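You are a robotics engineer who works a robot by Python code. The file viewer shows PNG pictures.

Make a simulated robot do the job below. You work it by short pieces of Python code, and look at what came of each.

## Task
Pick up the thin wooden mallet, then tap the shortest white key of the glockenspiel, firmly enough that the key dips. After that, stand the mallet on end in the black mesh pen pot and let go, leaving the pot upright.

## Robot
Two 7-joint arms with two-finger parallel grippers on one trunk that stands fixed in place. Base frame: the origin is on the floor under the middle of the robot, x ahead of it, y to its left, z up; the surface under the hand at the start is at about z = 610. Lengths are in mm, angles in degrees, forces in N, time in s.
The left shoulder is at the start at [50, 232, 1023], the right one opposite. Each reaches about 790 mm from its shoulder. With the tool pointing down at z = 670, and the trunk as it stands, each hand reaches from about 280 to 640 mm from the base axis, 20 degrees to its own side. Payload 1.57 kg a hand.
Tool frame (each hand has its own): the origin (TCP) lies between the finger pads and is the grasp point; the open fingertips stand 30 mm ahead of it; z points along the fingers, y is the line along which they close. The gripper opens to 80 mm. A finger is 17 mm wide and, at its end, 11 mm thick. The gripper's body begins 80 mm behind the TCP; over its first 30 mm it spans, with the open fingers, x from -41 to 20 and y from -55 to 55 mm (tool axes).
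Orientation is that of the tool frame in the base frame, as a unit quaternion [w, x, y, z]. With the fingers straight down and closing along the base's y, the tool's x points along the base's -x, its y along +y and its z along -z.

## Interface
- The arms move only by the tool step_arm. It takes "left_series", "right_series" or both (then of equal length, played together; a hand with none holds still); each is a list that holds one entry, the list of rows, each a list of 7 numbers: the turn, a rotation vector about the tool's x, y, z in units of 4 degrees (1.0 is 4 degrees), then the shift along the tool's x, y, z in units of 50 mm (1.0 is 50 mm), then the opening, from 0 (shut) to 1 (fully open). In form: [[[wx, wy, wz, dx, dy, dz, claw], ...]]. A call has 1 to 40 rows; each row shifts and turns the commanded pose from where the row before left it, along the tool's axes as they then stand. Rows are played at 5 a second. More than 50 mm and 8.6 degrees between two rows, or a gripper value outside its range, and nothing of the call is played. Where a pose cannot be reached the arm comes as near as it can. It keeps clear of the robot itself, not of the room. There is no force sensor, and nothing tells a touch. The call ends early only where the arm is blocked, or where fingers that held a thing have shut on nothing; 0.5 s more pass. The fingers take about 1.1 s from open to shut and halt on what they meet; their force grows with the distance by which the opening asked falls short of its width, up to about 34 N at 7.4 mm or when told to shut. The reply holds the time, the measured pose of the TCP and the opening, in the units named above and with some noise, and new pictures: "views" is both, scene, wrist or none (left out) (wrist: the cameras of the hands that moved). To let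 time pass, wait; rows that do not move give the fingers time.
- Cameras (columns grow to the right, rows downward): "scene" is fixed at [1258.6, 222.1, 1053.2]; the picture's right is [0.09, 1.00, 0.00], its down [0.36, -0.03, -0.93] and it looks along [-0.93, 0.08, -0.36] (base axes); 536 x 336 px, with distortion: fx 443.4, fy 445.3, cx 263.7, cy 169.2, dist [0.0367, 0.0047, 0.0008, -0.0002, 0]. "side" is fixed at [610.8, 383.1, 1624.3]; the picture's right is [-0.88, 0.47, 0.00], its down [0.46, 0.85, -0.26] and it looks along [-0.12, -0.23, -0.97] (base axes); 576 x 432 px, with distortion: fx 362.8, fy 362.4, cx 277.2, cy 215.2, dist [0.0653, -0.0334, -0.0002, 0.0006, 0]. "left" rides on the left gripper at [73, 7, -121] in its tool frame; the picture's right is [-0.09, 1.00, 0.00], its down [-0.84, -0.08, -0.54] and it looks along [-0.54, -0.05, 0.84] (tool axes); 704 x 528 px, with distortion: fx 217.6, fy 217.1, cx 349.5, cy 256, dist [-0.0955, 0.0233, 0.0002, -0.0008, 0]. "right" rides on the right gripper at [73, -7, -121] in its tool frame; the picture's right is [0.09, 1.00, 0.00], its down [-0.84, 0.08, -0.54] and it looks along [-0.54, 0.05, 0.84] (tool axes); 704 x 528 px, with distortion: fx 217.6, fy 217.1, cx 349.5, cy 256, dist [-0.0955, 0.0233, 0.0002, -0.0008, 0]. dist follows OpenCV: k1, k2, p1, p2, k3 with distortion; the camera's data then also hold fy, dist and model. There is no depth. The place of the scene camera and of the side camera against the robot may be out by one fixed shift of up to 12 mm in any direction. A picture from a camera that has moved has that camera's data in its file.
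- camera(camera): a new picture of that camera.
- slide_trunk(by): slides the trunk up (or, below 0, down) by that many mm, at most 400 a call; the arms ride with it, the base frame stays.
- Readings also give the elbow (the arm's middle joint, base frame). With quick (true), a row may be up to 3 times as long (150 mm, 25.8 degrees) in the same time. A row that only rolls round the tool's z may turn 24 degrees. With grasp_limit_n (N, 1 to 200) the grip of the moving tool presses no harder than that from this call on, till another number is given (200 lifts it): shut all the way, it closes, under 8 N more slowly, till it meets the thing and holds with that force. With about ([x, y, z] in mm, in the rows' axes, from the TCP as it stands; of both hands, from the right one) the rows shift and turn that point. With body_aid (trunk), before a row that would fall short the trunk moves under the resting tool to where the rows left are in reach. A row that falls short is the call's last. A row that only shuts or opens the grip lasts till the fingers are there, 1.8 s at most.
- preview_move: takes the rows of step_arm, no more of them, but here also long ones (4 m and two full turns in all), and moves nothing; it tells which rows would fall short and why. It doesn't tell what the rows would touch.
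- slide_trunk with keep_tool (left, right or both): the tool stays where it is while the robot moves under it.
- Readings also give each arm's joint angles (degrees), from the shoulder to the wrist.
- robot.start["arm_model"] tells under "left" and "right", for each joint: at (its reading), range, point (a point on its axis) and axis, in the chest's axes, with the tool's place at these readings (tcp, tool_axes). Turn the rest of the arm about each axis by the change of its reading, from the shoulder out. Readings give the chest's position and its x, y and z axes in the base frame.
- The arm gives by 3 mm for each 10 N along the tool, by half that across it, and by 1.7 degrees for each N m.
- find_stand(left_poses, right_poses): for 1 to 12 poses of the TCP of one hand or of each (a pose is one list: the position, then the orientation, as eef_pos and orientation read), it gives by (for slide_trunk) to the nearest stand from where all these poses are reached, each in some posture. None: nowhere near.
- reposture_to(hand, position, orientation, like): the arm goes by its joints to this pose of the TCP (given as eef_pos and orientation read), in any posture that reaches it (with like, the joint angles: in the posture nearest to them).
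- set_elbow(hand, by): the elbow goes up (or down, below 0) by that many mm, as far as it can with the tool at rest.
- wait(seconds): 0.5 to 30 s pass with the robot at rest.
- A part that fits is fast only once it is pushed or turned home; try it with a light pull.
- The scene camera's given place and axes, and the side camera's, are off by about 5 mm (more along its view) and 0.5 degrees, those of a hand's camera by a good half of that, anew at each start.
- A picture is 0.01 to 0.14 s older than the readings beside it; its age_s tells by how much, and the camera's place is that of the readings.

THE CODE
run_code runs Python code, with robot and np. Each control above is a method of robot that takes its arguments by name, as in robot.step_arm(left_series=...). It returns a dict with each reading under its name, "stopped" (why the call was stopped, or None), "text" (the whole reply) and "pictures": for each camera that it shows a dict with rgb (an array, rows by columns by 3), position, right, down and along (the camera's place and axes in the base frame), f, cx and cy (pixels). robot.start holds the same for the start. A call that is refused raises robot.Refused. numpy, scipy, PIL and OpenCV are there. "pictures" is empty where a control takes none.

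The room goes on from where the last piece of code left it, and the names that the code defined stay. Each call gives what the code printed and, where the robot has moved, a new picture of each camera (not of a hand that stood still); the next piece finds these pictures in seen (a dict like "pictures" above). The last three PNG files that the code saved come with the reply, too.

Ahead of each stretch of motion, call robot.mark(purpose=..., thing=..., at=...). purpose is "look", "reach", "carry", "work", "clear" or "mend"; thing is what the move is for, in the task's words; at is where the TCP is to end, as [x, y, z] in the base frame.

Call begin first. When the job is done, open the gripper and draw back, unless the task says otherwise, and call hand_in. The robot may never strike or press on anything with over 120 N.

Request:
begin()

```text
The code runs in /workdir/runs/start0.
time_s: 0.0
left_eef_pos: [369.1, 386.3, 873.5]
left_orientation: [0.001, -0.001, 1.0, 0.0]
left_finger_gap: 79.9
left_joint angles: [-24.1, 110.7, 24.3, 111.5, 107.2, -82.1, 28.9]
left_elbow: [111.2, 504.6, 1118.1]
right_eef_pos: [473.3, -2.1, 929.6]
right_orientation: [0.0, 0.001, 1.0, 0.0]
right_finger_gap: 80.0
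right_joint angles: [99.9, 6.7, -81.5, 70.6, -83.8, 102.3, -114.6]
right_elbow: [339.6, -248.1, 1076.7]
trunk travel left (down, up): [-191.0, 252.0]
chest position: [-1.0, 1.0, 1022.3]
chest axes: [[1.0, 0.0, 0.0], [0.0, 1.0, 0.0], [0.0, 0.0, 1.0]]
at 0 s; pictures: scene, right, left, side
```

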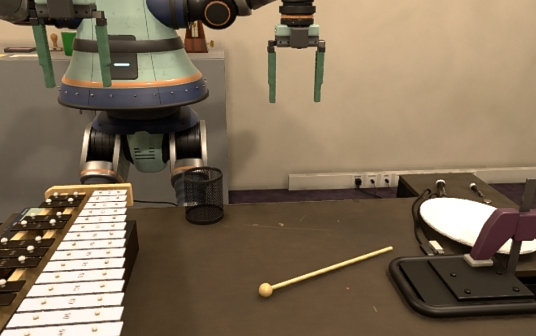

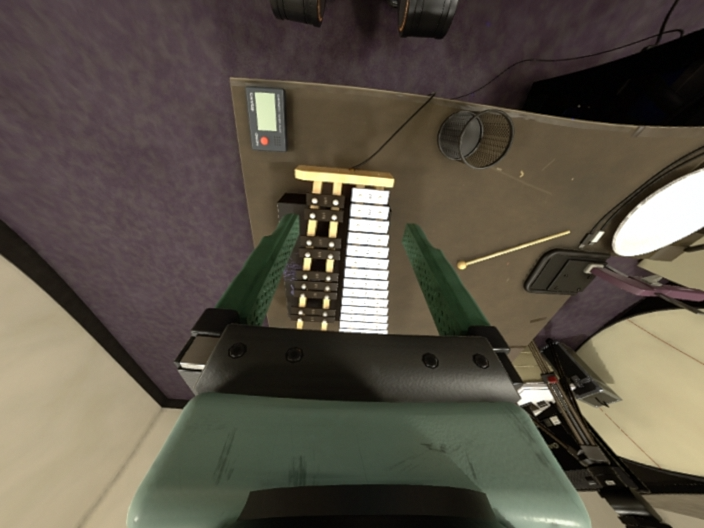

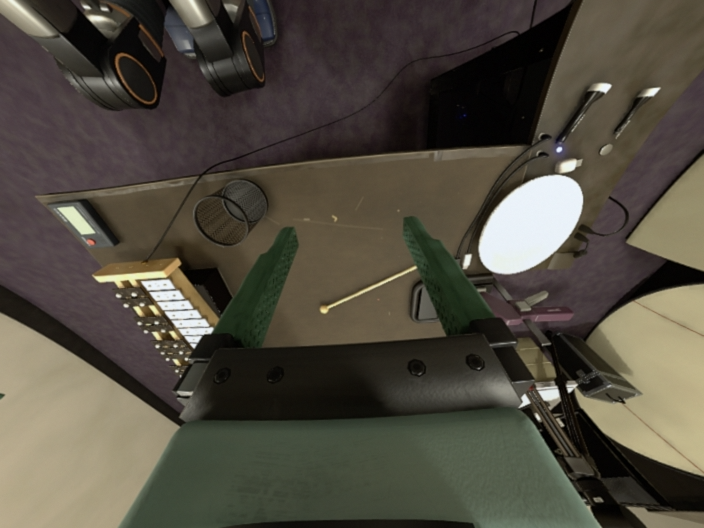

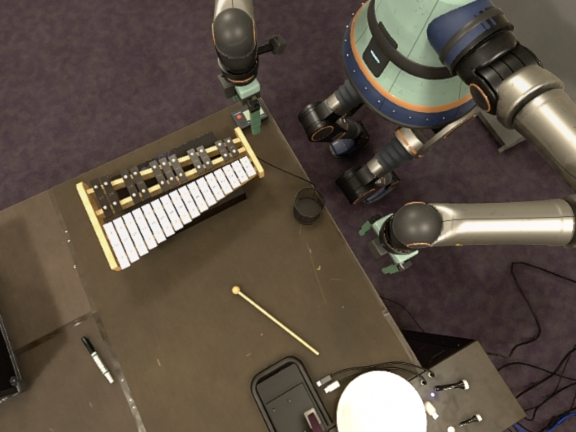

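```python
import cv2, json
from PIL import Image
S=robot.start
print(S.keys())
for k,v in S['pictures'].items():
    print(k,{a:(b if a!='rgb' else b.shape) for a,b in v.items()})
print(S['arm_model'])
def crop(p,box,s,name):
    im=Image.fromarray(p['rgb'] if isinstance(p,dict) else p).crop(box)
    im=im.resize((im.width*s,im.height*s),Image.BICUBIC); im.save(name)
P0=S['pictures']
crop(P0['side'],(60,100,360,380),4,'a.png')
crop(P0['scene'],(0,150,420,336),3,'b.png')
crop(P0['right'],(260,90,600,340),4,'c.png')
```

```text
dict_keys(['stopped', 'text', 'time_s', 'left_eef_pos', 'left_orientation', 'left_finger_gap', 'left_joint angles', 'left_elbow', 'right_eef_pos', 'right_orientation', 'right_finger_gap', 'right_joint angles', 'right_elbow', 'trunk travel left (down, up)', 'chest position', 'chest axes', 'pictures', 'arm_model'])
scene {'position': array([1258.6,  222.1, 1053.2]), 'right': array([0.0857, 0.9963, 0.    ]), 'down': array([ 0.3621, -0.0312, -0.9316]), 'along': array([-0.9282,  0.0799, -0.3635]), 'f': 443.4, 'cx': 263.7, 'cy': 169.2, 'fy': 445.3, 'dist': array([ 0.0367,  0.0047,  0.0008, -0.0002,  0.    ]), 'model': 'radial', 'age_s': 0.03, 'rgb': (336, 536, 3)}
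right {'position': array([ 399.5,   -8.8, 1050. ]), 'right': array([-9.210e-02,  9.958e-01, -7.000e-04]), 'down': array([0.8369, 0.0778, 0.5418]), 'along': array([ 0.5395,  0.0494, -0.8405]), 'f': 217.6, 'cx': 349.5, 'cy': 256.0, 'fy': 217.1, 'dist': array([-0.0955,  0.0233,  0.0002, -0.0008,  0.    ]), 'model': 'radial', 'age_s': 0.03, 'rgb': (528, 704, 3)}
left {'position': array([296.6, 390. , 996. ]), 'right': array([0.0914, 0.9959, 0.0011]), 'down': array([ 0.8367, -0.0775,  0.542 ]), 'along': array([ 0.5399, -0.0486, -0.8404]), 'f': 217.6, 'cx': 349.5, 'cy': 256.0, 'fy': 217.1, 'dist': array([-0.0955,  0.0233,  0.0002, -0.0008,  0.    ]), 'model': 'radial', 'age_s': 0.03, 'rgb': (528, 704, 3)}
side {'position': array([ 610.8,  383.1, 1624.3]), 'right': array([-0.8819,  0.4714,  0.    ]), 'down': array([ 0.4554,  0.8521, -0.258 ]), 'along': array([-0.1216, -0.2276, -0.9661]), 'f': 362.8, 'cx': 277.2, 'cy': 215.2, 'fy': 362.4, 'dist': array([ 0.0653, -0.0334, -0.0002,  0.0006,  0.    ]), 'model': 'radial', 'age_s': 0.032, 'rgb': (432, 576, 3)}
{'left': {'at': [-24.12, 110.69, 24.33, 111.48, 107.15, -82.1, 28.93], 'range': [[-66.0, 170.0], [-23.0, 147.0], [-147.0, 147.0], [2.0, 144.0], [-164.0, 164.0], [-115.0, 115.0], [-172.0, 172.0]], 'point': [[50.0, 167.7, 0.0], [50.0, 232.1, 0.0], [62.8, 314.7, 28.5], [112.3, 504.7, 94.6], [201.4, 477.4, 87.9], [369.5, 384.8, 61.3], [369.5, 384.8, 6.3]], 'axis': [[0.0, -1.0, 0.0], [0.9127, 0.0, -0.4087], [-0.1444, -0.9355, -0.3225], [0.0276, 0.322, -0.9463], [-0.8675, 0.4781, 0.1373], [-0.4827, -0.8758, -0.0004], [-0.0003, -0.0003, 1.0]], 'slides': [False, False, False, False, False, False, False], 'tcp': [369.5, 384.8, -148.7], 'tool_axes': [[-1.0, -0.0011, -0.0003], [-0.0011, 1.0, 0.0003], [0.0003, 0.0003, -1.0]]}, 'right': {'at':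 [99.92, 6.67, -81.45, 70.61, -83.78, 102.31, -114.63], 'range': [[-66.0, 170.0], [-23.0, 147.0], [-147.0, 147.0], [2.0, 144.0], [-164.0, 164.0], [-115.0, 115.0], [-172.0, 172.0]], 'point': [[50.0, -167.7, 0.0], [50.0, -232.1, 0.0], [136.4, -242.3, 15.1], [339.9, -246.6, 53.7], [394.9, -174.4, 75.3], [473.9, -2.3, 116.7], [473.9, -2.3, 61.7]], 'axis': [[0.0, -1.0, 0.0], [0.1722, 0.0, -0.9851], [0.9784, -0.1161, 0.171], [-0.1873, -0.1476, 0.9712], [0.4073, 0.888, 0.2135], [-0.9089, 0.417, -0.0003], [0.0003, 0.0001, -1.0]], 'slides': [False, False, False, False, False, False, False], 'tcp': [473.9, -2.2, -93.3], 'tool_axes': [[-1.0, 0.0003, -0.0003], [0.0003, 1.0, 0.0001], [0.0003, 0.0001, -1.0]]}}
at 0 s; pictures: a.png, b.png, c.png
```

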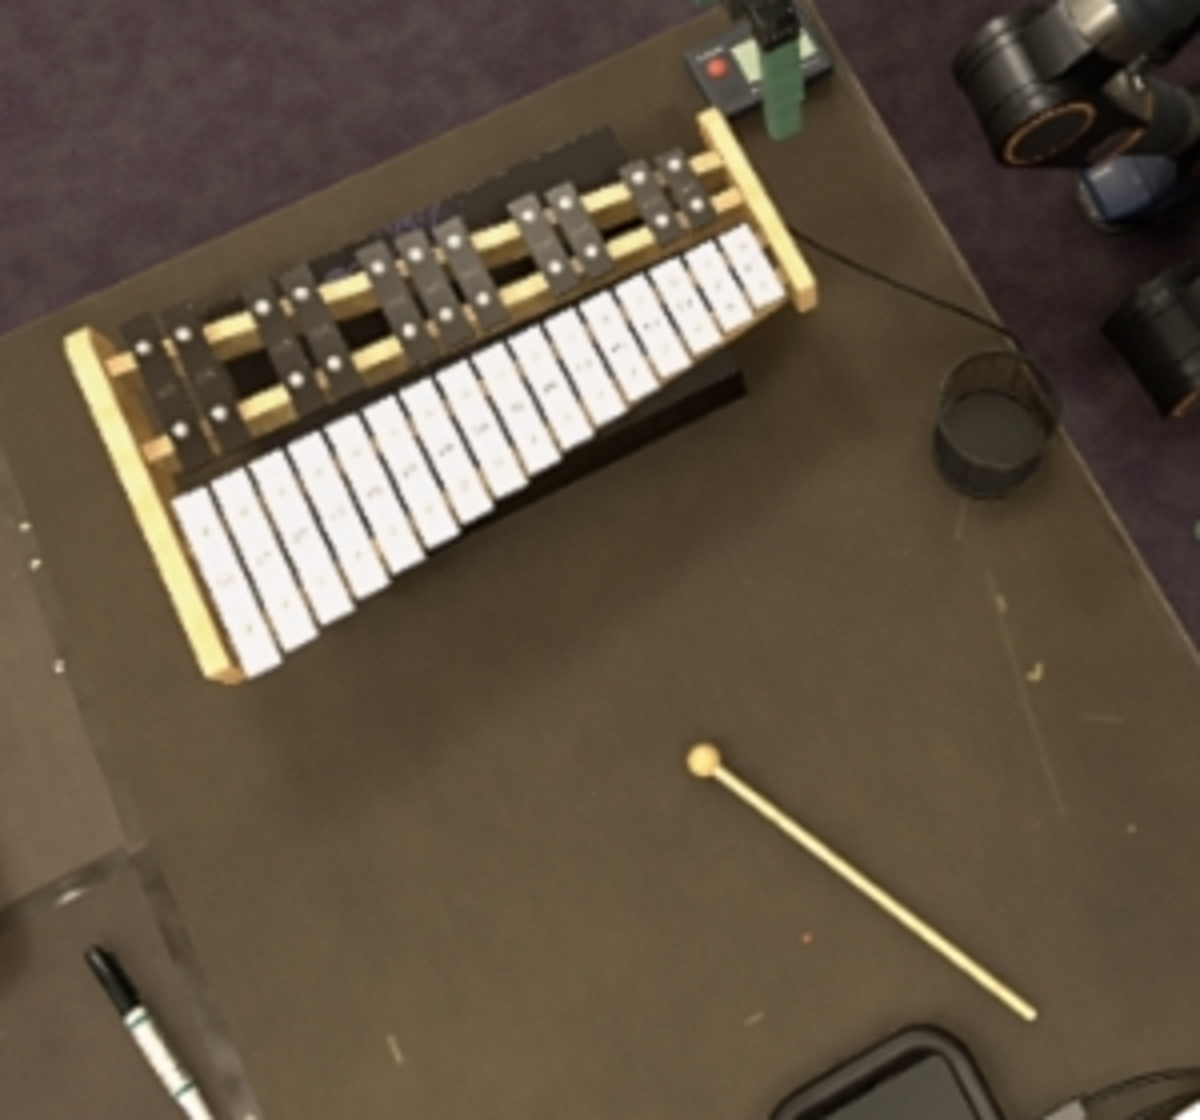

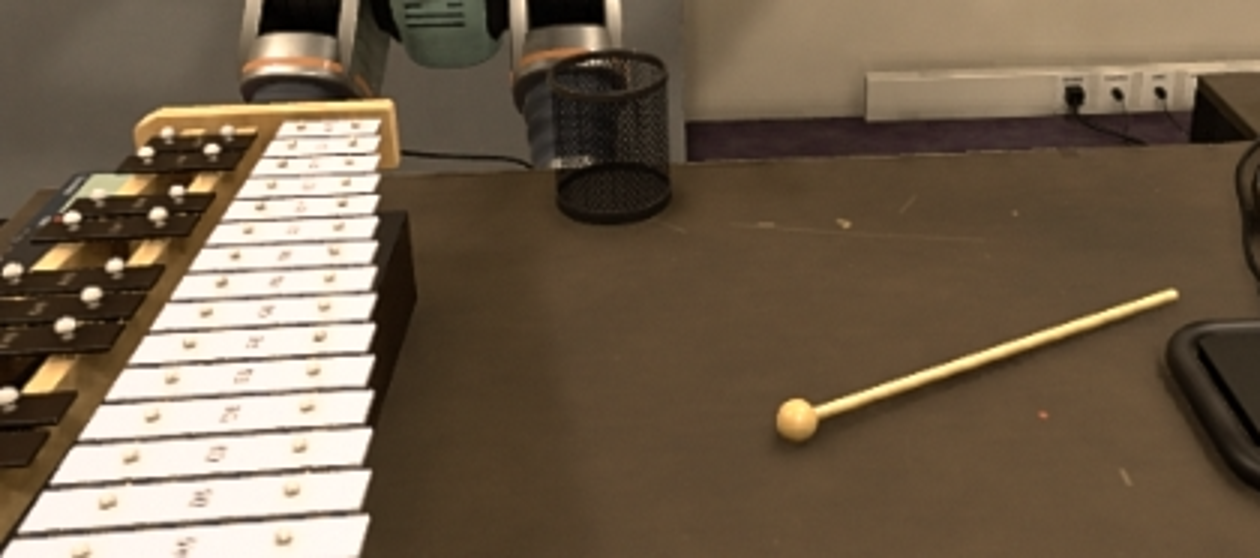

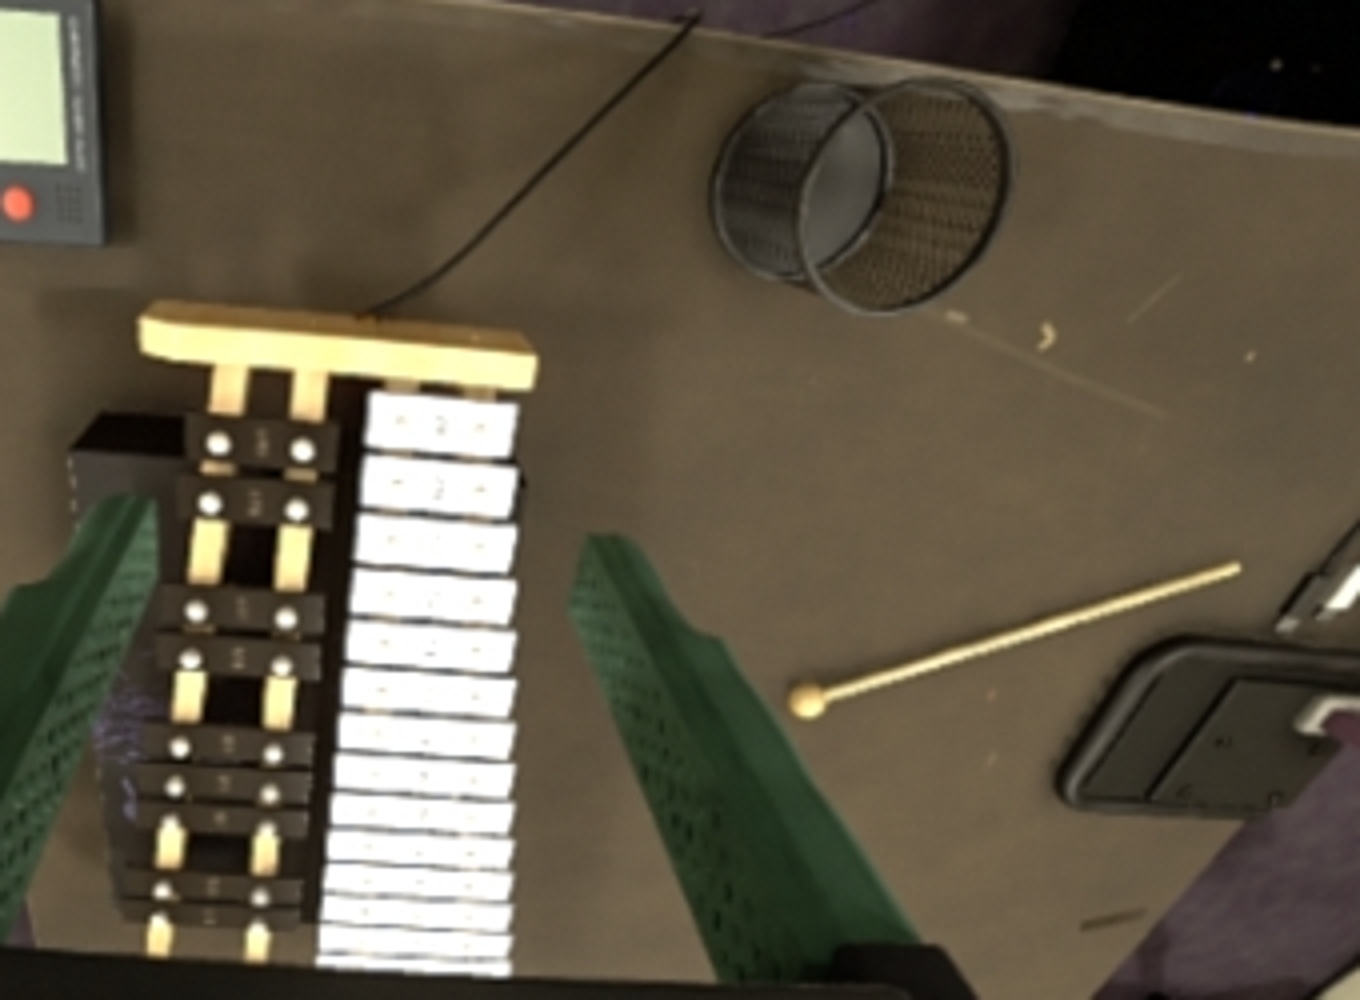

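```python
def Kd(p): return np.array([[p['f'],0,p['cx']],[0,p['fy'],p['cy']],[0,0,1.]]),np.array(p['dist'],float)
def Rc(p): return np.array([p['right'],p['down'],p['along']],float)
def ray(p,uv):
    K,d=Kd(p)
    n=cv2.undistortPointsIter(np.array([[uv]],float),K,d,None,None,(3,100,1e-9))[0,0]
    v=Rc(p).T@np.array([n[0],n[1],1]); return np.array(p['position'],float),v/np.linalg.norm(v)
def proj(p,X):
    K,d=Kd(p); X=np.atleast_2d(np.array(X,float))
    c=(X-p['position'])@Rc(p).T
    return cv2.projectPoints(c,np.zeros(3),np.zeros(3),K,d)[0][:,0]
def onz(p,uv,z):
    o,v=ray(p,uv); return o+v*(z-o[2])/v[2]
def tri(obs):
    A=np.zeros((3,3));b=np.zeros(3);rs=[]
    for p,uv in obs:
        o,v=ray(p,uv);M=np.eye(3)-np.outer(v,v);A+=M;b+=M@o;rs.append((o,M))
    X=np.linalg.solve(A,b)
    return X.round(1),[round(float(np.linalg.norm(M@(X-o))),1) for o,M in rs]
def uc(box,s,x,y): return (box[0]+(x+.5)/s-.5, box[1]+(y+.5)/s-.5)
A=lambda x,y:(P0['side'],uc((60,100),4,x,y))
B=lambda x,y:(P0['scene'],uc((0,150),3,x,y))
C=lambda x,y:(P0['right'],uc((260,90),4,x,y))
print('head',tri([A(703,760),B(796,420),C(806,700),(P0['left'],(324,309.5))]))
print('end',tri([A(1034,1016),B(1177,294),C(1240,568)]))
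print('key',tri([A(750,266),B(329,127),C(441,425)]))
print('potbot',tri([A(988,443),B(614,190),C(802,182)]))
print('pottop',tri([A(999,406),B(609,74),C(906,195)]))
print('crumb',tri([A(1036,673),B(843,223),C(1047,336),(P0['left'],(334.5,218))]))
print('red',tri([A(807,938),B(1043,414),C(991,694)]))
crop(P0['left'],(80,160,440,380),4,'a.png')
crop(P0['right'],(330,160,410,240),12,'b.png')
crop(P0['scene'],(60,155,240,235),7,'c.png')
```

```text
head (array([678.7, 283.8, 625.8]), [6.9, 9.9, 9.6, 9.8])
end (array([561.8, 524.1, 619.5]), [4.3, 3.9, 7.0])
key (array([502.3,  18. , 724.9]), [4.1, 10.4, 14.2])
potbot (array([403. , 176.5, 627.9]), [2.0, 9.0, 10.6])
pottop (array([402. , 176. , 715.5]), [2.3, 7.8, 9.5])
crumb (array([451.9, 337. , 617. ]), [5.0, 10.4, 5.8, 11.0])
red (array([667.9, 413.4, 614.4]), [5.8, 4.9, 8.7])
at 0 s; pictures: a.png, b.png, c.png
```

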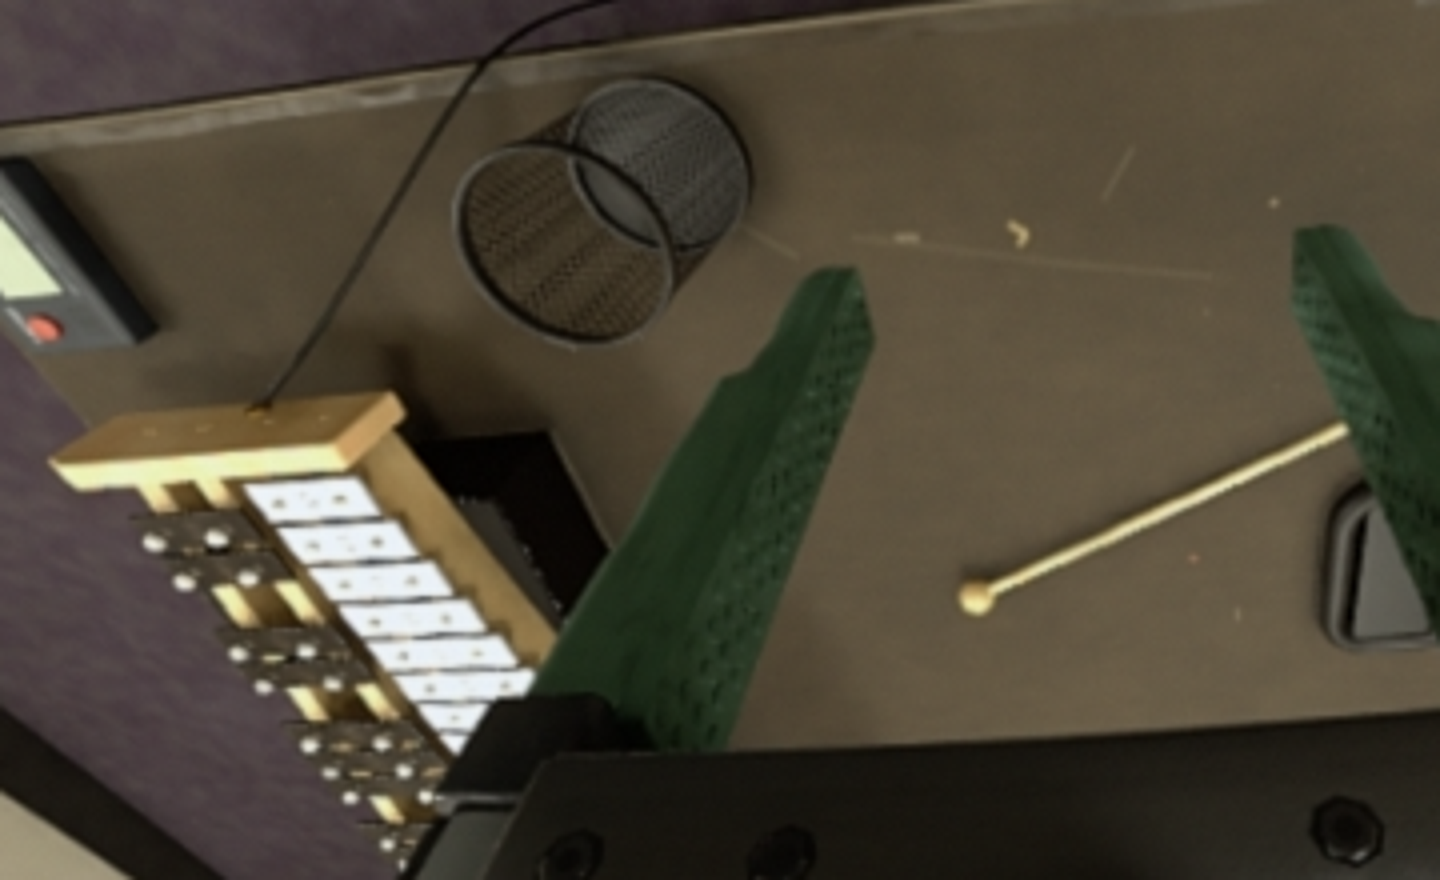

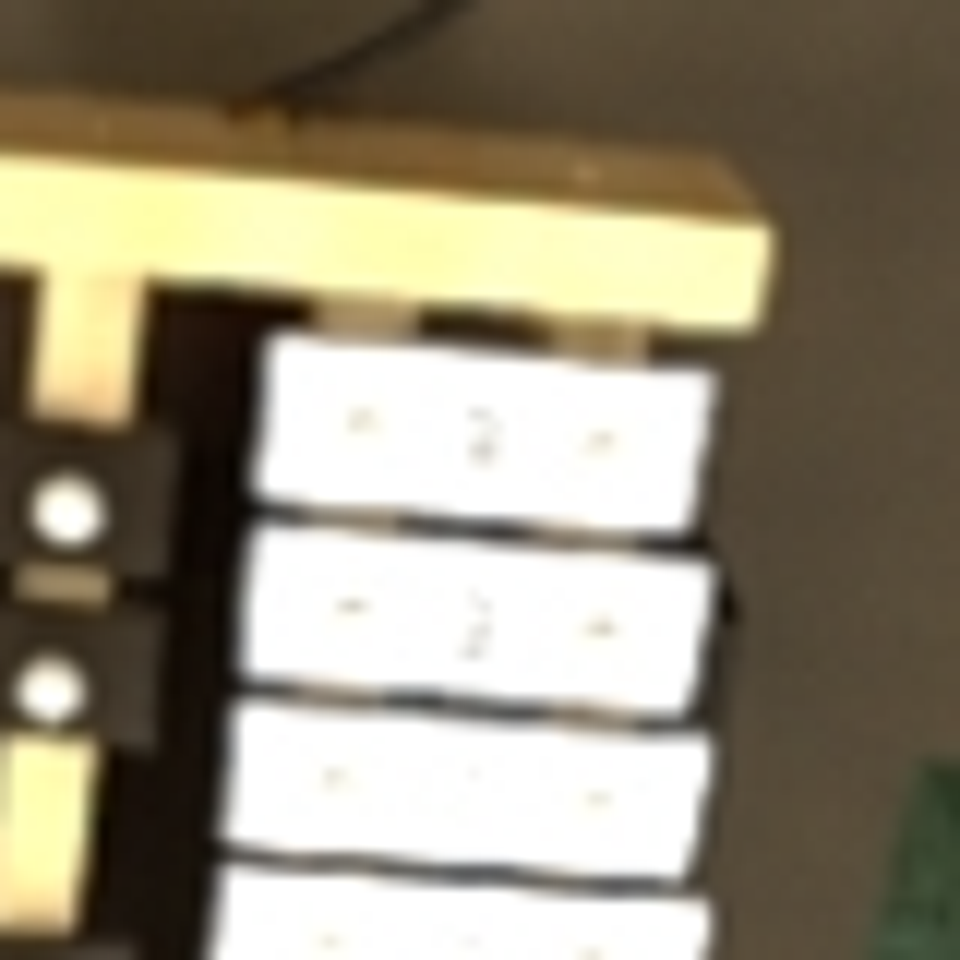

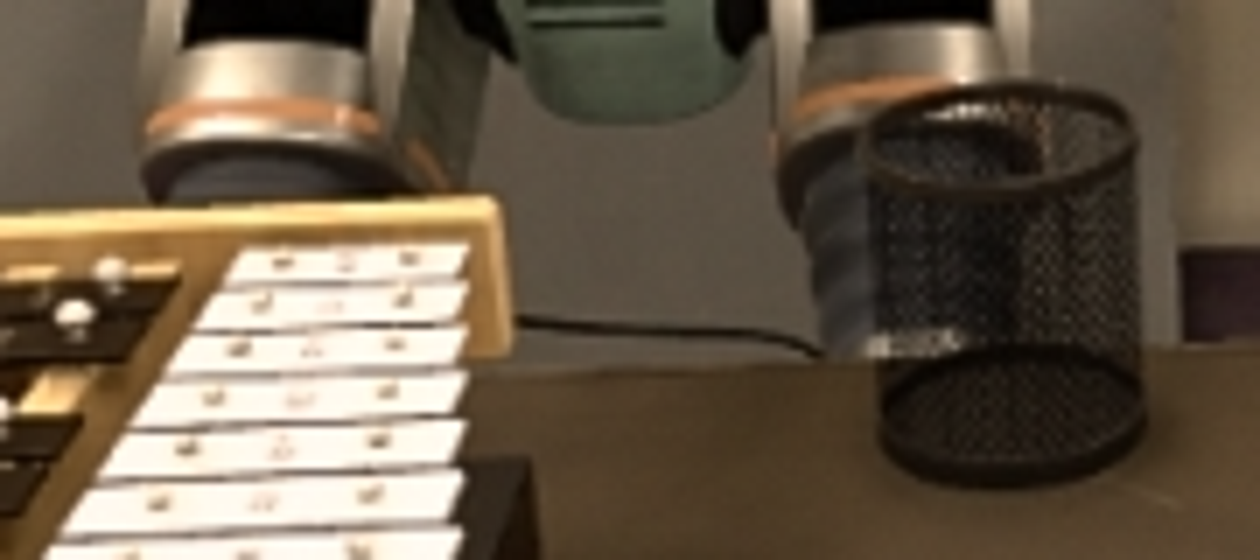

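```python
crop(P0['scene'],(255,20,340,115),10,'a.png')
crop(P0['scene'],(20,0,130,100),9,'b.png')
crop(P0['side'],(210,60,430,290),5,'c.png')
```

```text
at 0 s; pictures: a.png, b.png, c.png
```

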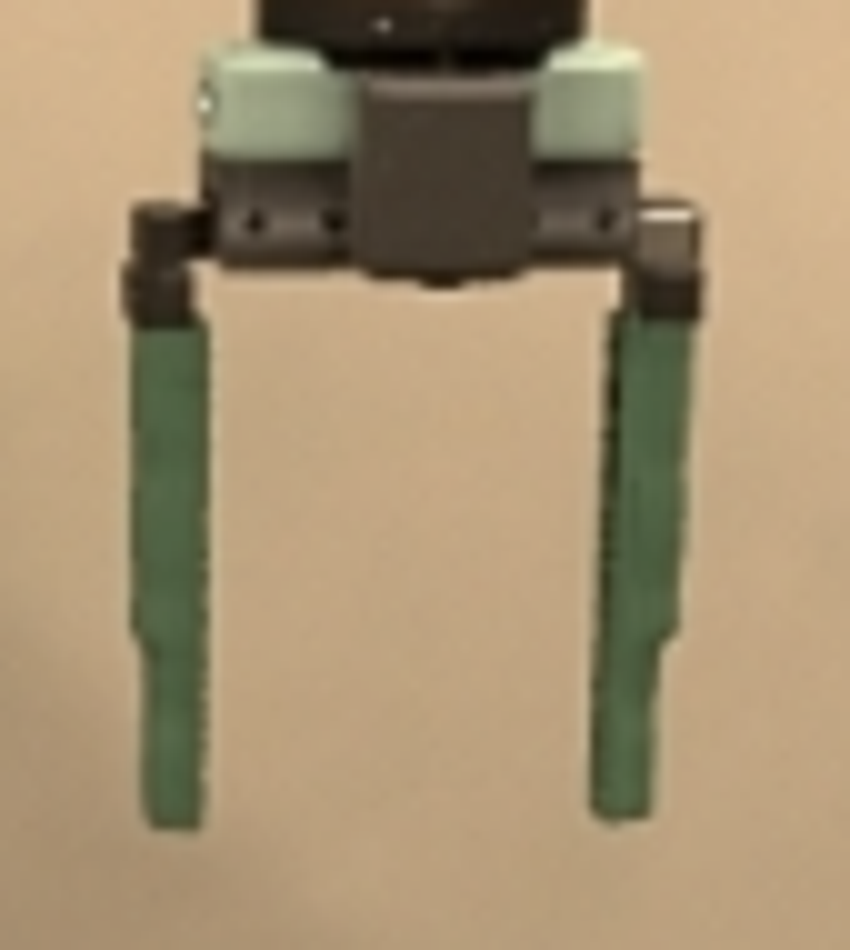

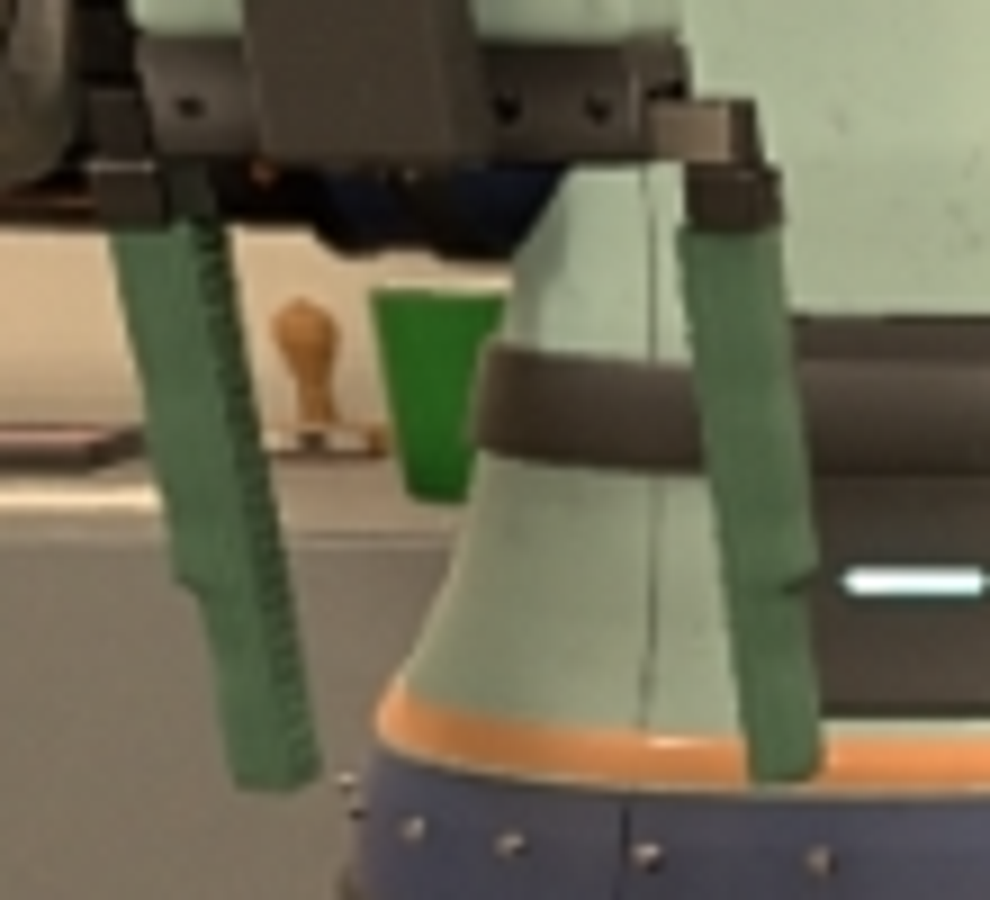

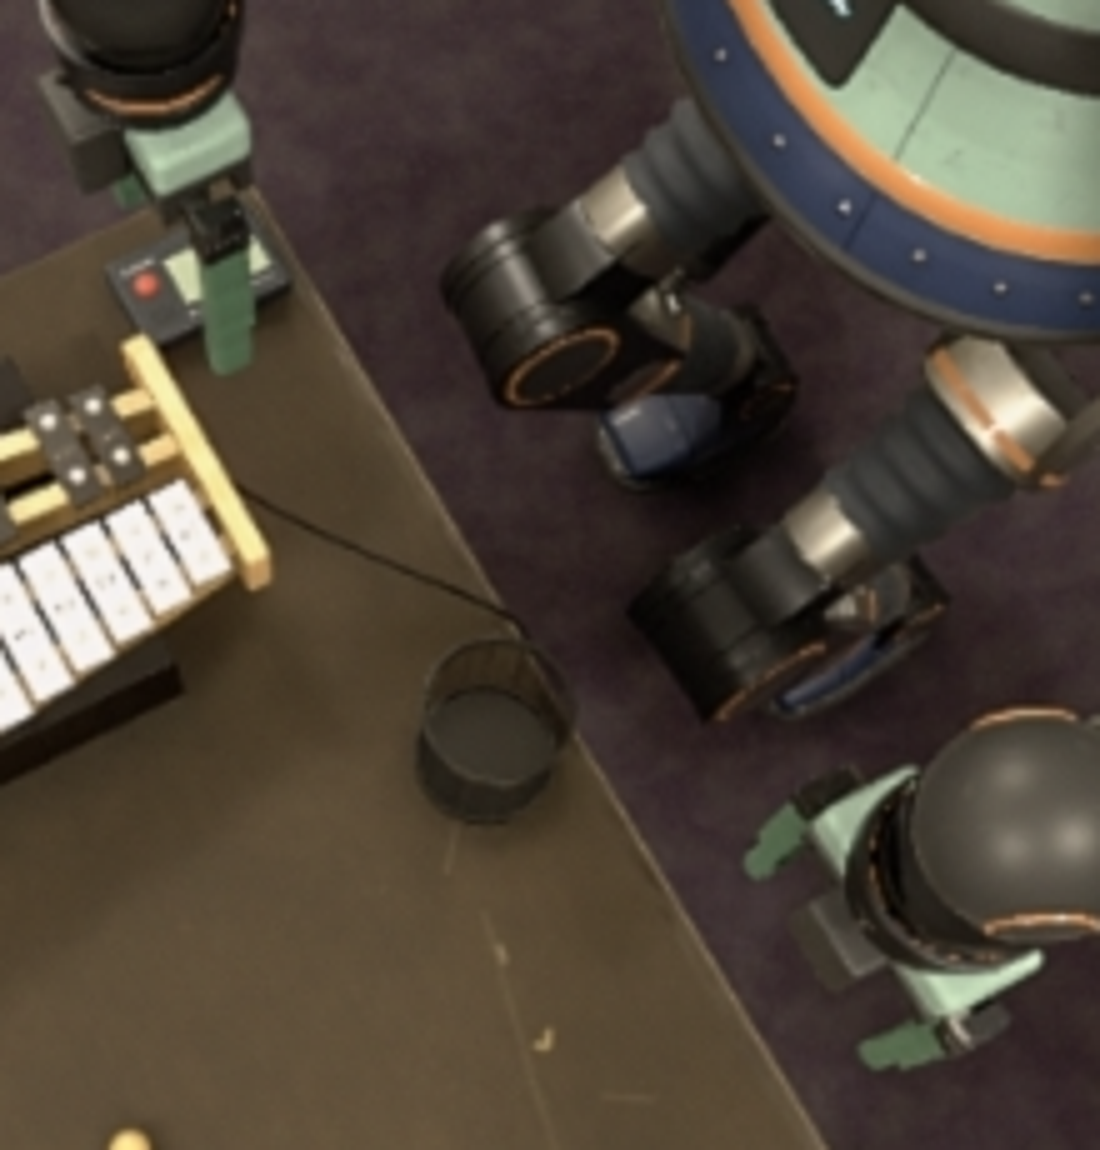

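```python
from scipy.spatial.transform import Rotation as Rot, Slerp
from scipy.optimize import least_squares
def q2R(q): return Rot.from_quat([q[1],q[2],q[3],q[0]]).as_matrix()
def R2q(R):
    q=Rot.from_matrix(R).as_quat(); return [q[3],q[0],q[1],q[2]]
def pose(r,h='left'): return np.array(r[h+'_eef_pos'],float),q2R(r[h+'_orientation'])
for k in P0: P0[k]['name']=k
D=lambda x,y:(P0['left'],uc((80,160),4,x,y))
E=lambda x,y:(P0['right'],uc((330,160),12,x,y))
F=lambda x,y:(P0['scene'],uc((60,155),7,x,y))
G=lambda x,y:(P0['scene'],uc((255,20),10,x,y))
H=lambda x,y:(P0['scene'],uc((20,0),9,x,y))
I=lambda x,y:(P0['side'],uc((210,60),5,x,y))
OBS={
'head':[A(703,760), B(796,420), C(806,700), D(977,598)],
'end':[A(1034,1016), B(1177,294), C(1240,568)],
'crumb':[A(1036,673), B(843,223), C(1047,336), D(1020,234)],
'red':[A(807,938), B(1043,414), C(991,694), D(1193,558)],
'dot':[A(1131,828), B(1015,213), C(1250,356), D(1274,203)],
'crumb2':[A(1001,603), B(766,225), C(957,318), D(906,238)],
'pin1':[E(362,420), F(284,262), D(279,503)],
'pin2':[E(601,440), F(410,258), D(340,498)],
'k1':[E(268,335), F(243,251), D(244,485),A(748,225)],
'k2':[E(716,373), F(470,244), D(358,477), A(785,295)],
'k3':[E(250,495), F(224,283), D(271,520), A(717,238)],
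'k4':[E(692,530), F(462,277), D(382,513), A(755,310)],
'button':[A(716,68), C(16,204), D(44,328)],
'b1':[A(674,164), C(218,442), B(167,133), D(154,543)],
'b2':[A(696,205), C(302,449), B(227,131), D(217,538)],
'b3':[A(638,177), C(210,503), B(147,152), D(184,582)],
'b4':[A(661,220), C(296,510), B(212,149), D(248,578)],
'b5':[A(566,201), C(196,611), B(99,196), D(238,653)],
'b6':[A(590,251), C(286,619), B(177,191), D(305,651)],
'b7':[A(528,216), C(190,659), B(73,218), D(264,688)],
'b8':[A(555,267), C(281,666), B(158,215), D(333,684)],
'fr':[E(772,228),F(497,196),D(335,450),I(268,548)],
}
pl,Rl=pose(S,'left');pr,Rr=pose(S,'right')
KN=[(pl+Rl@[-8,-45.5,30],G(175,829)),(pl+Rl@[-8,45.5,30],G(622,822)),
    (pr+Rr@[-8,-45.5,30],H(268,791)),(pr+Rr@[-8,45.5,30],H(782,783)),
    (pr+Rr@[0,51,30],I(232,371)),(pl+Rl@[-8,-45.5,30],I(752,870)),(pl+Rl@[-8,45.5,30],I(864,1058))]
names=['scene','side','left','right']
def corr(p,x):
    i=names.index(p['name']); d=x[6*i:6*i+6]; R=Rc(p)
    q=dict(p); q['position']=np.array(p['position'])+R.T@d[:3]+(x[24:27] if i<2 else 0)
    R2=Rot.from_rotvec(np.radians(d[3:])).as_matrix()@R
    q['right'],q['down'],q['along']=R2; return q
def BA(extra=None):
    keys=list(OBS); X0=np.concatenate([np.zeros(27)]+[tri(OBS[k])[0] for k in keys])
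    sg=np.array([3,3,5,.35,.35,.35]*2+[1.7,1.7,2.7,.2,.2,.2]*2+[6,6,6])
    def res(x):
        r=[x[:27]/sg]
        cache={}
        def cc(p):
            if id(p) not in cache: cache[id(p)]=corr(p,x)
            return cache[id(p)]
        for j,k in enumerate(keys):
            for p,uv in OBS[k]: r.append((proj(cc(p),x[27+3*j:30+3*j])[0]-uv)/0.4)
        for X,(p,uv) in KN: r.append((proj(cc(p),X)[0]-uv)/0.6)
        return np.concatenate(r)
    s=least_squares(res,X0,loss='soft_l1')
    cov=np.linalg.inv(s.jac.T@s.jac); sd=np.sqrt(np.diag(cov))
    print('rms',np.sqrt(np.mean(s.fun**2)),'max',abs(s.fun).max()); print(s.x[:24].reshape(4,6).round(2),s.x[24:27].round(1))
    pts={k:s.x[27+3*j:30+3*j] for j,k in enumerate(keys)}
    for j,k in enumerate(keys): print(k,pts[k].round(1),sd[27+3*j:30+3*j].round(1))
    print('KN',s.fun[-2*len(KN):].round(1))
    return s.x[:27],pts
CX,PT=BA()
```

```text
rms 0.6219144185610193 max 2.6525430618647374
[[ 0.64  1.12  1.01  0.09 -0.48 -0.1 ]
 [ 0.31  0.69 -0.81  0.12 -0.02 -0.17]
 [ 0.69 -0.97  1.02 -0.12 -0.38 -0.06]
 [-0.58  2.91 -0.59  0.22  0.19 -0.2 ]] [ 0.7 15.9 -5.4]
head [684.2 295.8 619.2] [1.4 1.1 1.5]
end [568.7 543.2 611.2] [1.5 1.4 1.7]
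crumb [455.6 350.9 608.1] [1.3 1.  1.4]
red [675.5 429.7 607.6] [1.4 1.3 1.6]
dot [451.1 471.6 607.4] [1.4 1.2 1.5]
crumb2 [452.9 297.3 608.1] [1.4 1.  1.4]
pin1 [503.4  15.3 715.9] [1.4 0.9 1. ]
pin2 [503.2  46.7 715.6] [1.4 0.9 1. ]
k1 [493.4   2.6 714.6] [1.4 0.9 1.1]
k2 [493.5  60.4 714.4] [1.4 0.9 1. ]
k3 [514.6   2.8 715. ] [1.5 1.1 1.2]
k4 [514.5  61.2 714.6] [1.4 0.9 1. ]
button [ 444.5 -158.6  629.9] [1.8 1.6 1.9]
b1 [517.1 -55.5 721.4] [1.5 1.  1.1]
b2 [517.1 -22.4 721. ] [1.5 0.9 1. ]
b3 [542.6 -58.3 721.4] [1.5 1.  1.1]
b4 [542.7 -23.3 721.4] [1.5 1.  1.1]
b5 [593.7 -64.9 720.8] [1.6 1.1 1.2]
b6 [594.1 -25.5 721.5] [1.5 1.  1.1]
b7 [619.6 -67.5 721.4] [1.6 1.1 1.2]
b8 [619.7 -26.5 720.8] [1.5 1.  1.1]
fr [473.5  63.6 719.4] [1.5 0.9 1.1]
KN [ 1.2  0.   0.3 -0.4  0.1 -0.1 -0.9  0.4  1.3 -0.5 -1.1  0.6 -0.1 -0.1]
at 0 s; pictures: none, as the robot has not moved
```

```python
PC={k:corr(P0[k],CX) for k in P0}
top=[C(800,215),C(830,135),C(875,95),C(930,80),C(985,105),C(1008,170),C(985,245),C(940,295),C(885,313),C(825,285),
     D(457,215),D(480,162),D(535,145),D(600,160),D(655,210),D(672,270),D(650,325),D(595,343),D(530,325),D(475,270),
     F(865,143),F(1000,88),F(1135,135),F(1000,188)]
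bot=[C(715,195),C(745,115),C(815,85),C(870,110),C(888,170),C(850,250),C(790,278),C(735,255),D(572,150),D(590,98),D(640,78),D(710,105),D(748,180),D(720,238),D(680,250),D(610,220)]
def fitc(obs,x0):
    def res(x): return [np.linalg.norm(onz(PC[p['name']],uv,x[2])[:2]-x[:2])-x[3] for p,uv in obs]
    s=least_squares(res,x0,loss='soft_l1'); return s.x.round(1),np.round(s.fun,1)
print(fitc(top,[405,188,705,40]));print(fitc(bot,[405,188,612,40]))
from scipy.ndimage import map_coordinates
def width(p,X,dirn,half=8):
    a=proj(p,X)[0]; b=proj(p,X+dirn)[0]; t=(b-a)/np.linalg.norm(b-a); n=np.array([-t[1],t[0]])
    s=np.arange(-half,half,.05); g=p['rgb'][...,0].astype(float)
    v=np.mean([map_coordinates(g,[a[1]+s*n[1]+k*t[1],a[0]+s*n[0]+k*t[0]],order=1) for k in (-1,0,1)],0)
    th=(v.max()+np.median(np.r_[v[:20],v[-20:]]))/2; i=np.where(v>th)[0]
    r1=ray(p,a+n*s[i[0]])[1]; r2=ray(p,a+n*s[i[-1]])[1]
    return round(np.linalg.norm(r1-r2)*np.linalg.norm(X-p['position']),1), round((s[i[0]]+s[i[-1]])/2,2)
u=PT['head']-PT['end']; print(np.linalg.norm(u)); u/=np.linalg.norm(u); print(u)
for k in PC: print(k,[width(PC[k],PT['head']-u*s,u,10 if s==0 else 6) for s in (0,60,120,180)])
crop(P0['scene'],(370,160,536,336),6,'a.png')
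crop(P0['side'],(230,310,480,432),5,'b.png')
crop(P0['left'],(210,200,500,370),5,'c.png')
```

```text
(array([404.9, 193. , 704.2,  39.7]), array([-0.6,  0.1,  0.2, -0.1, -0.8, -0.7, -0.3,  1. ,  0.3, -1.9,  1.1,
        0.9, -0.1,  0.7,  0.7, -0.5,  0.1,  0.2,  0.7,  0.3, -1.1, -0.7,
        0.2, -0.3]))
(array([404.3, 192.9, 615.5,  40.4]), array([-0.7,  0.9, -0.9, -0.9,  0.1,  1.2,  1.3,  0. ,  0.4,  0.6,  0.4,
        0.1, -0.6, -0.4, -0.1, -1. ]))
273.1866545235751
[ 0.42267847 -0.90581178  0.02911927]
scene [(np.float64(16.4), np.float64(1.58)), (np.float64(5.5), np.float64(0.52)), (np.float64(5.4), np.float64(0.52)), (np.float64(5.5), np.float64(0.52))]
right [(np.float64(15.4), np.float64(-0.75)), (np.float64(6.0), np.float64(-0.13)), (np.float64(6.1), np.float64(0.05)), (np.float64(6.1), np.float64(0.1))]
left [(np.float64(15.2), np.float64(-0.82)), (np.float64(6.1), np.float64(0.05)), (np.float64(6.4), np.float64(0.05)), (np.float64(6.0), np.float64(0.05))]
side [(np.float64(18.6), np.float64(-0.15)), (np.float64(6.5), np.float64(0.05)), (np.float64(6.4), np.float64(0.1)), (np.float64(6.5), np.float64(0.17))]
at 0 s; pictures: a.png, b.png, c.png
```

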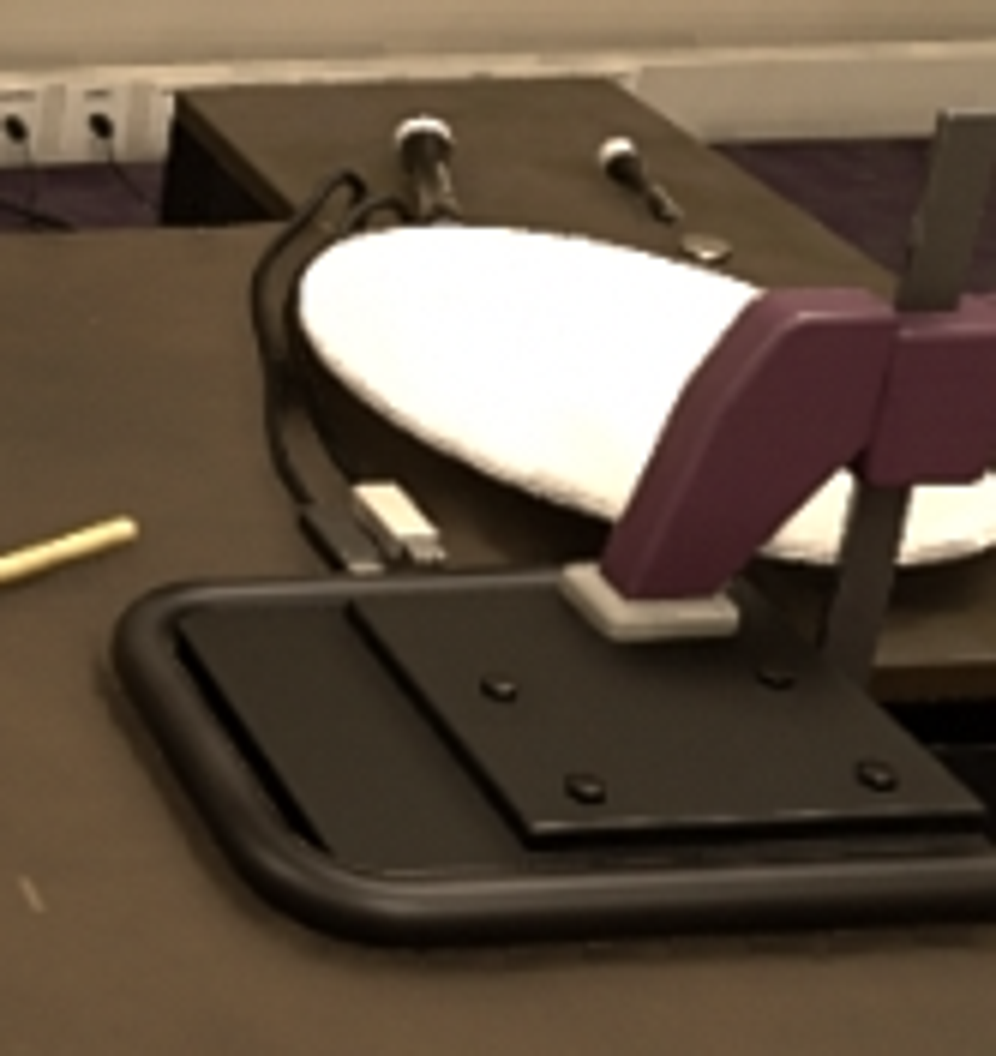

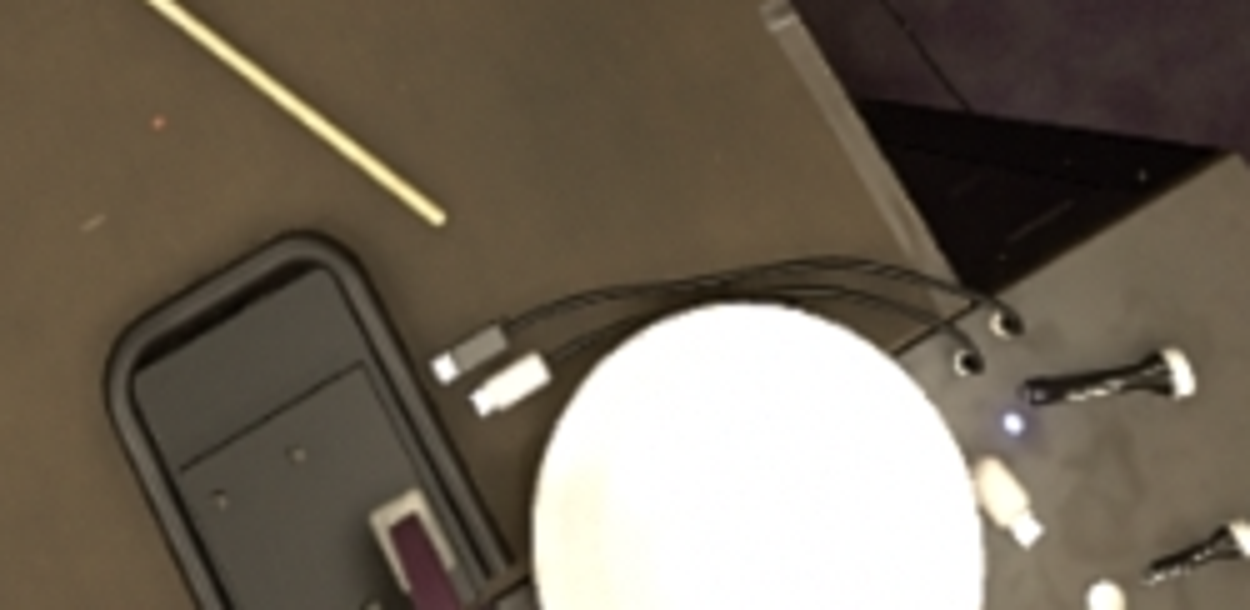

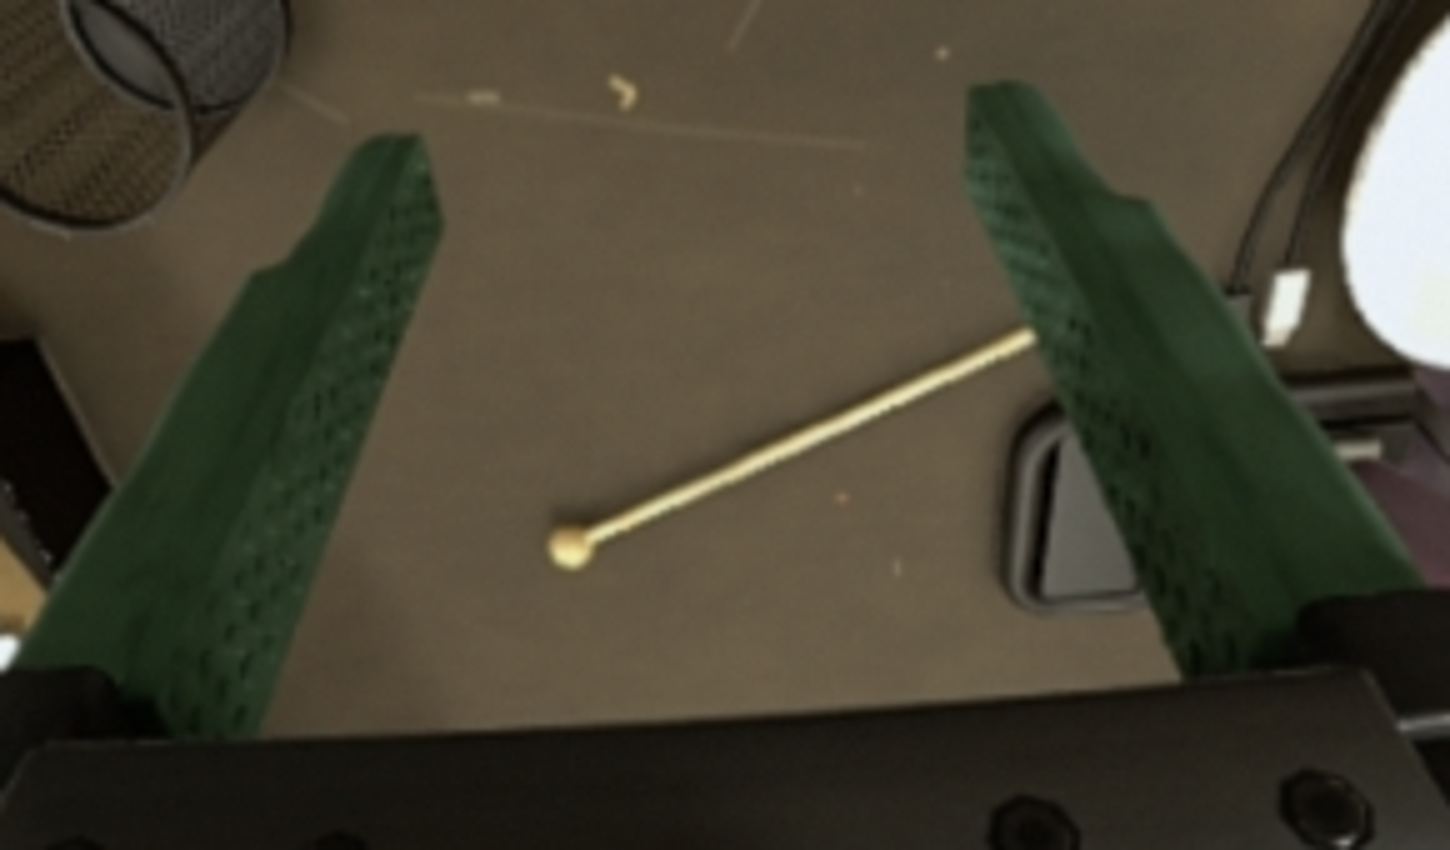

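```python
def Rtool(head,a=0,b=0):
    # head: heading of tool x; a: fingers lean toward the heading; b: fingers lean to the left of the heading
    R0=np.array([[1,0,0],[0,-1,0],[0,0,-1.]])
    return Rot.from_euler('z',head,degrees=True).as_matrix()@Rot.from_euler('x',b,degrees=True).as_matrix()@Rot.from_euler('y',-a,degrees=True).as_matrix()@R0
hd=np.degrees(np.arctan2(u[1],u[0]))%360; print(hd,Rtool(hd,10,9).round(2))
g=PT['head']-u*140
for a in (0,8):
  for b in (6,7,8,9,10,12,14,18,22):
    R=Rtool(hd,a,b); p=g-R[:,2]*27; w=p-R[:,2]*210
    r=robot.find_stand(left_poses=[list(map(float,p))+list(map(float,R2q(R)))])
    print(a,b,np.linalg.norm(w[:2]-[49,233]).round(1),w[2].round(),r['text'][:150].replace('\n',' | '))
```

```text
295.01514344928455 [[ 0.39 -0.9   0.21]
 [-0.9  -0.42 -0.09]
 [ 0.17 -0.16 -0.97]]
0 6 581.8 851.0 by: None
0 7 577.7 850.0 by: None
0 8 573.7 850.0 by: None
0 9 569.6 849.0 by: None
0 10 565.6 848.0 by: None
0 12 557.5 847.0 by: None
0 14 549.5 845.0 by: None
0 18 533.7 840.0 by: -100.0
0 22 518.3 835.0 by: -100.0
8 6 578.9 848.0 by: None
8 7 574.8 848.0 by: None
8 8 570.8 847.0 by: None
8 9 566.7 847.0 by: None
8 10 562.7 846.0 by: None
8 12 554.7 845.0 by: None
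8 14 546.7 843.0 by: None
8 18 531.0 838.0 by: -100.0
8 22 515.7 833.0 by: -100.0
at 0 s; pictures: scene, side
```

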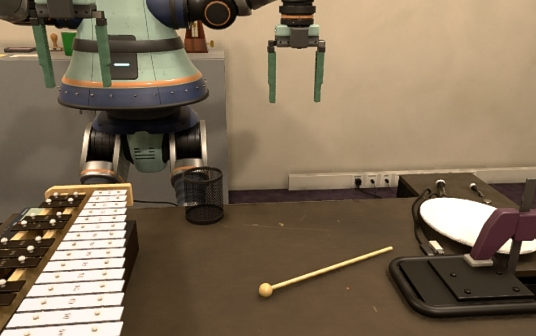

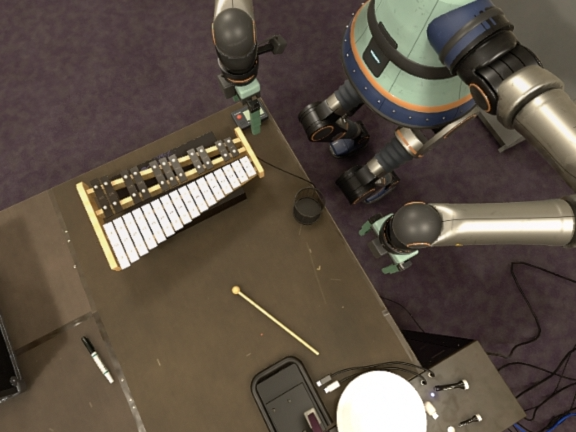

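```python
def rows_from(p,R,poses):
    rows=[]
    for p2,R2,c in poses:
        w=np.degrees(Rot.from_matrix(R.T@R2).as_rotvec())/4; d=R.T@(np.array(p2)-p)/50
        rows.append([float(v) for v in (*w,*d,c)]); p,R=np.array(p2),R2
    return rows
def slerp(R1,R2,t): return R1@Rot.from_rotvec(Rot.from_matrix(R1.T@R2).as_rotvec()*t).as_matrix()
def line(p1,R1,p2,R2,c1,c2,n,ease=False):
    out=[]
    for i in range(1,n+1):
        t=i/n
        if ease: t=t*t*(3-2*t)
        out.append((p1+(np.array(p2)-p1)*t,slerp(R1,R2,t),c1+(c2-c1)*t))
    return out
for a,b in ((5,8),(5,10),(5,12),(5,14),(5,16),(5,18)):
    R=Rtool(hd,a,b); p=g-R[:,2]*27+[0,0,125]
    r=robot.preview_move(left_series=[rows_from(pl,Rl,line(pl,Rl,p,R,1,.4,18))])
    print(a,b,r['text'][:600])
print(r.keys())
```

```text
5 8 left hand would fall short: row 16, 17, 18 (row 16: joint 1, 2 at its end (1 is at the shoulder); short by 18.0 mm and 6.0 degrees; another posture of the arm reaches the last pose; with body_aid the robot looks for a place from which the rows are in reach)
5 10 left hand would fall short: row 16, 17, 18 (row 16: joint 1, 2 at its end (1 is at the shoulder); short by 11.0 mm and 4.0 degrees; another posture of the arm reaches the last pose; with body_aid the robot looks for a place from which the rows are in reach)
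5 12 left hand would fall short: row 16, 17, 18 (row 16: joint 1, 2 at its end (1 is at the shoulder); short by 4.0 mm and 1.0 degrees; another posture of the arm reaches the last pose; with body_aid the robot looks for a place from which the rows are in reach)
5 14 left hand would fall short: row 17, 18 (row 17: joint 1, 2 at its end (1 is at the shoulder); short by 13.0 mm and 5.0 degrees; another posture of the arm reaches the last pose; with body_aid the robot looks for a place from which the rows are in reach)
5 16 left hand would fall short: row 17, 18 (row 17: joint 1, 2 at its end (1 is at the shoulder); short by 6.0 mm and 2.0 degrees; another posture of the arm reaches the last pose; with body_aid the robot looks for a place from which the rows are in reach)
5 18 left hand would fall short: row 18 (row 18: joint 1, 2 at its end (1 is at the shoulder); short by 15.0 mm and 6.0 degrees; another posture of the arm reaches the last pose; with body_aid the robot looks for a place from which the rows are in reach)
dict_keys(['stopped', 'text', 'left hand would fall short', 'pictures'])
at 0 s; pictures: scene, side
```

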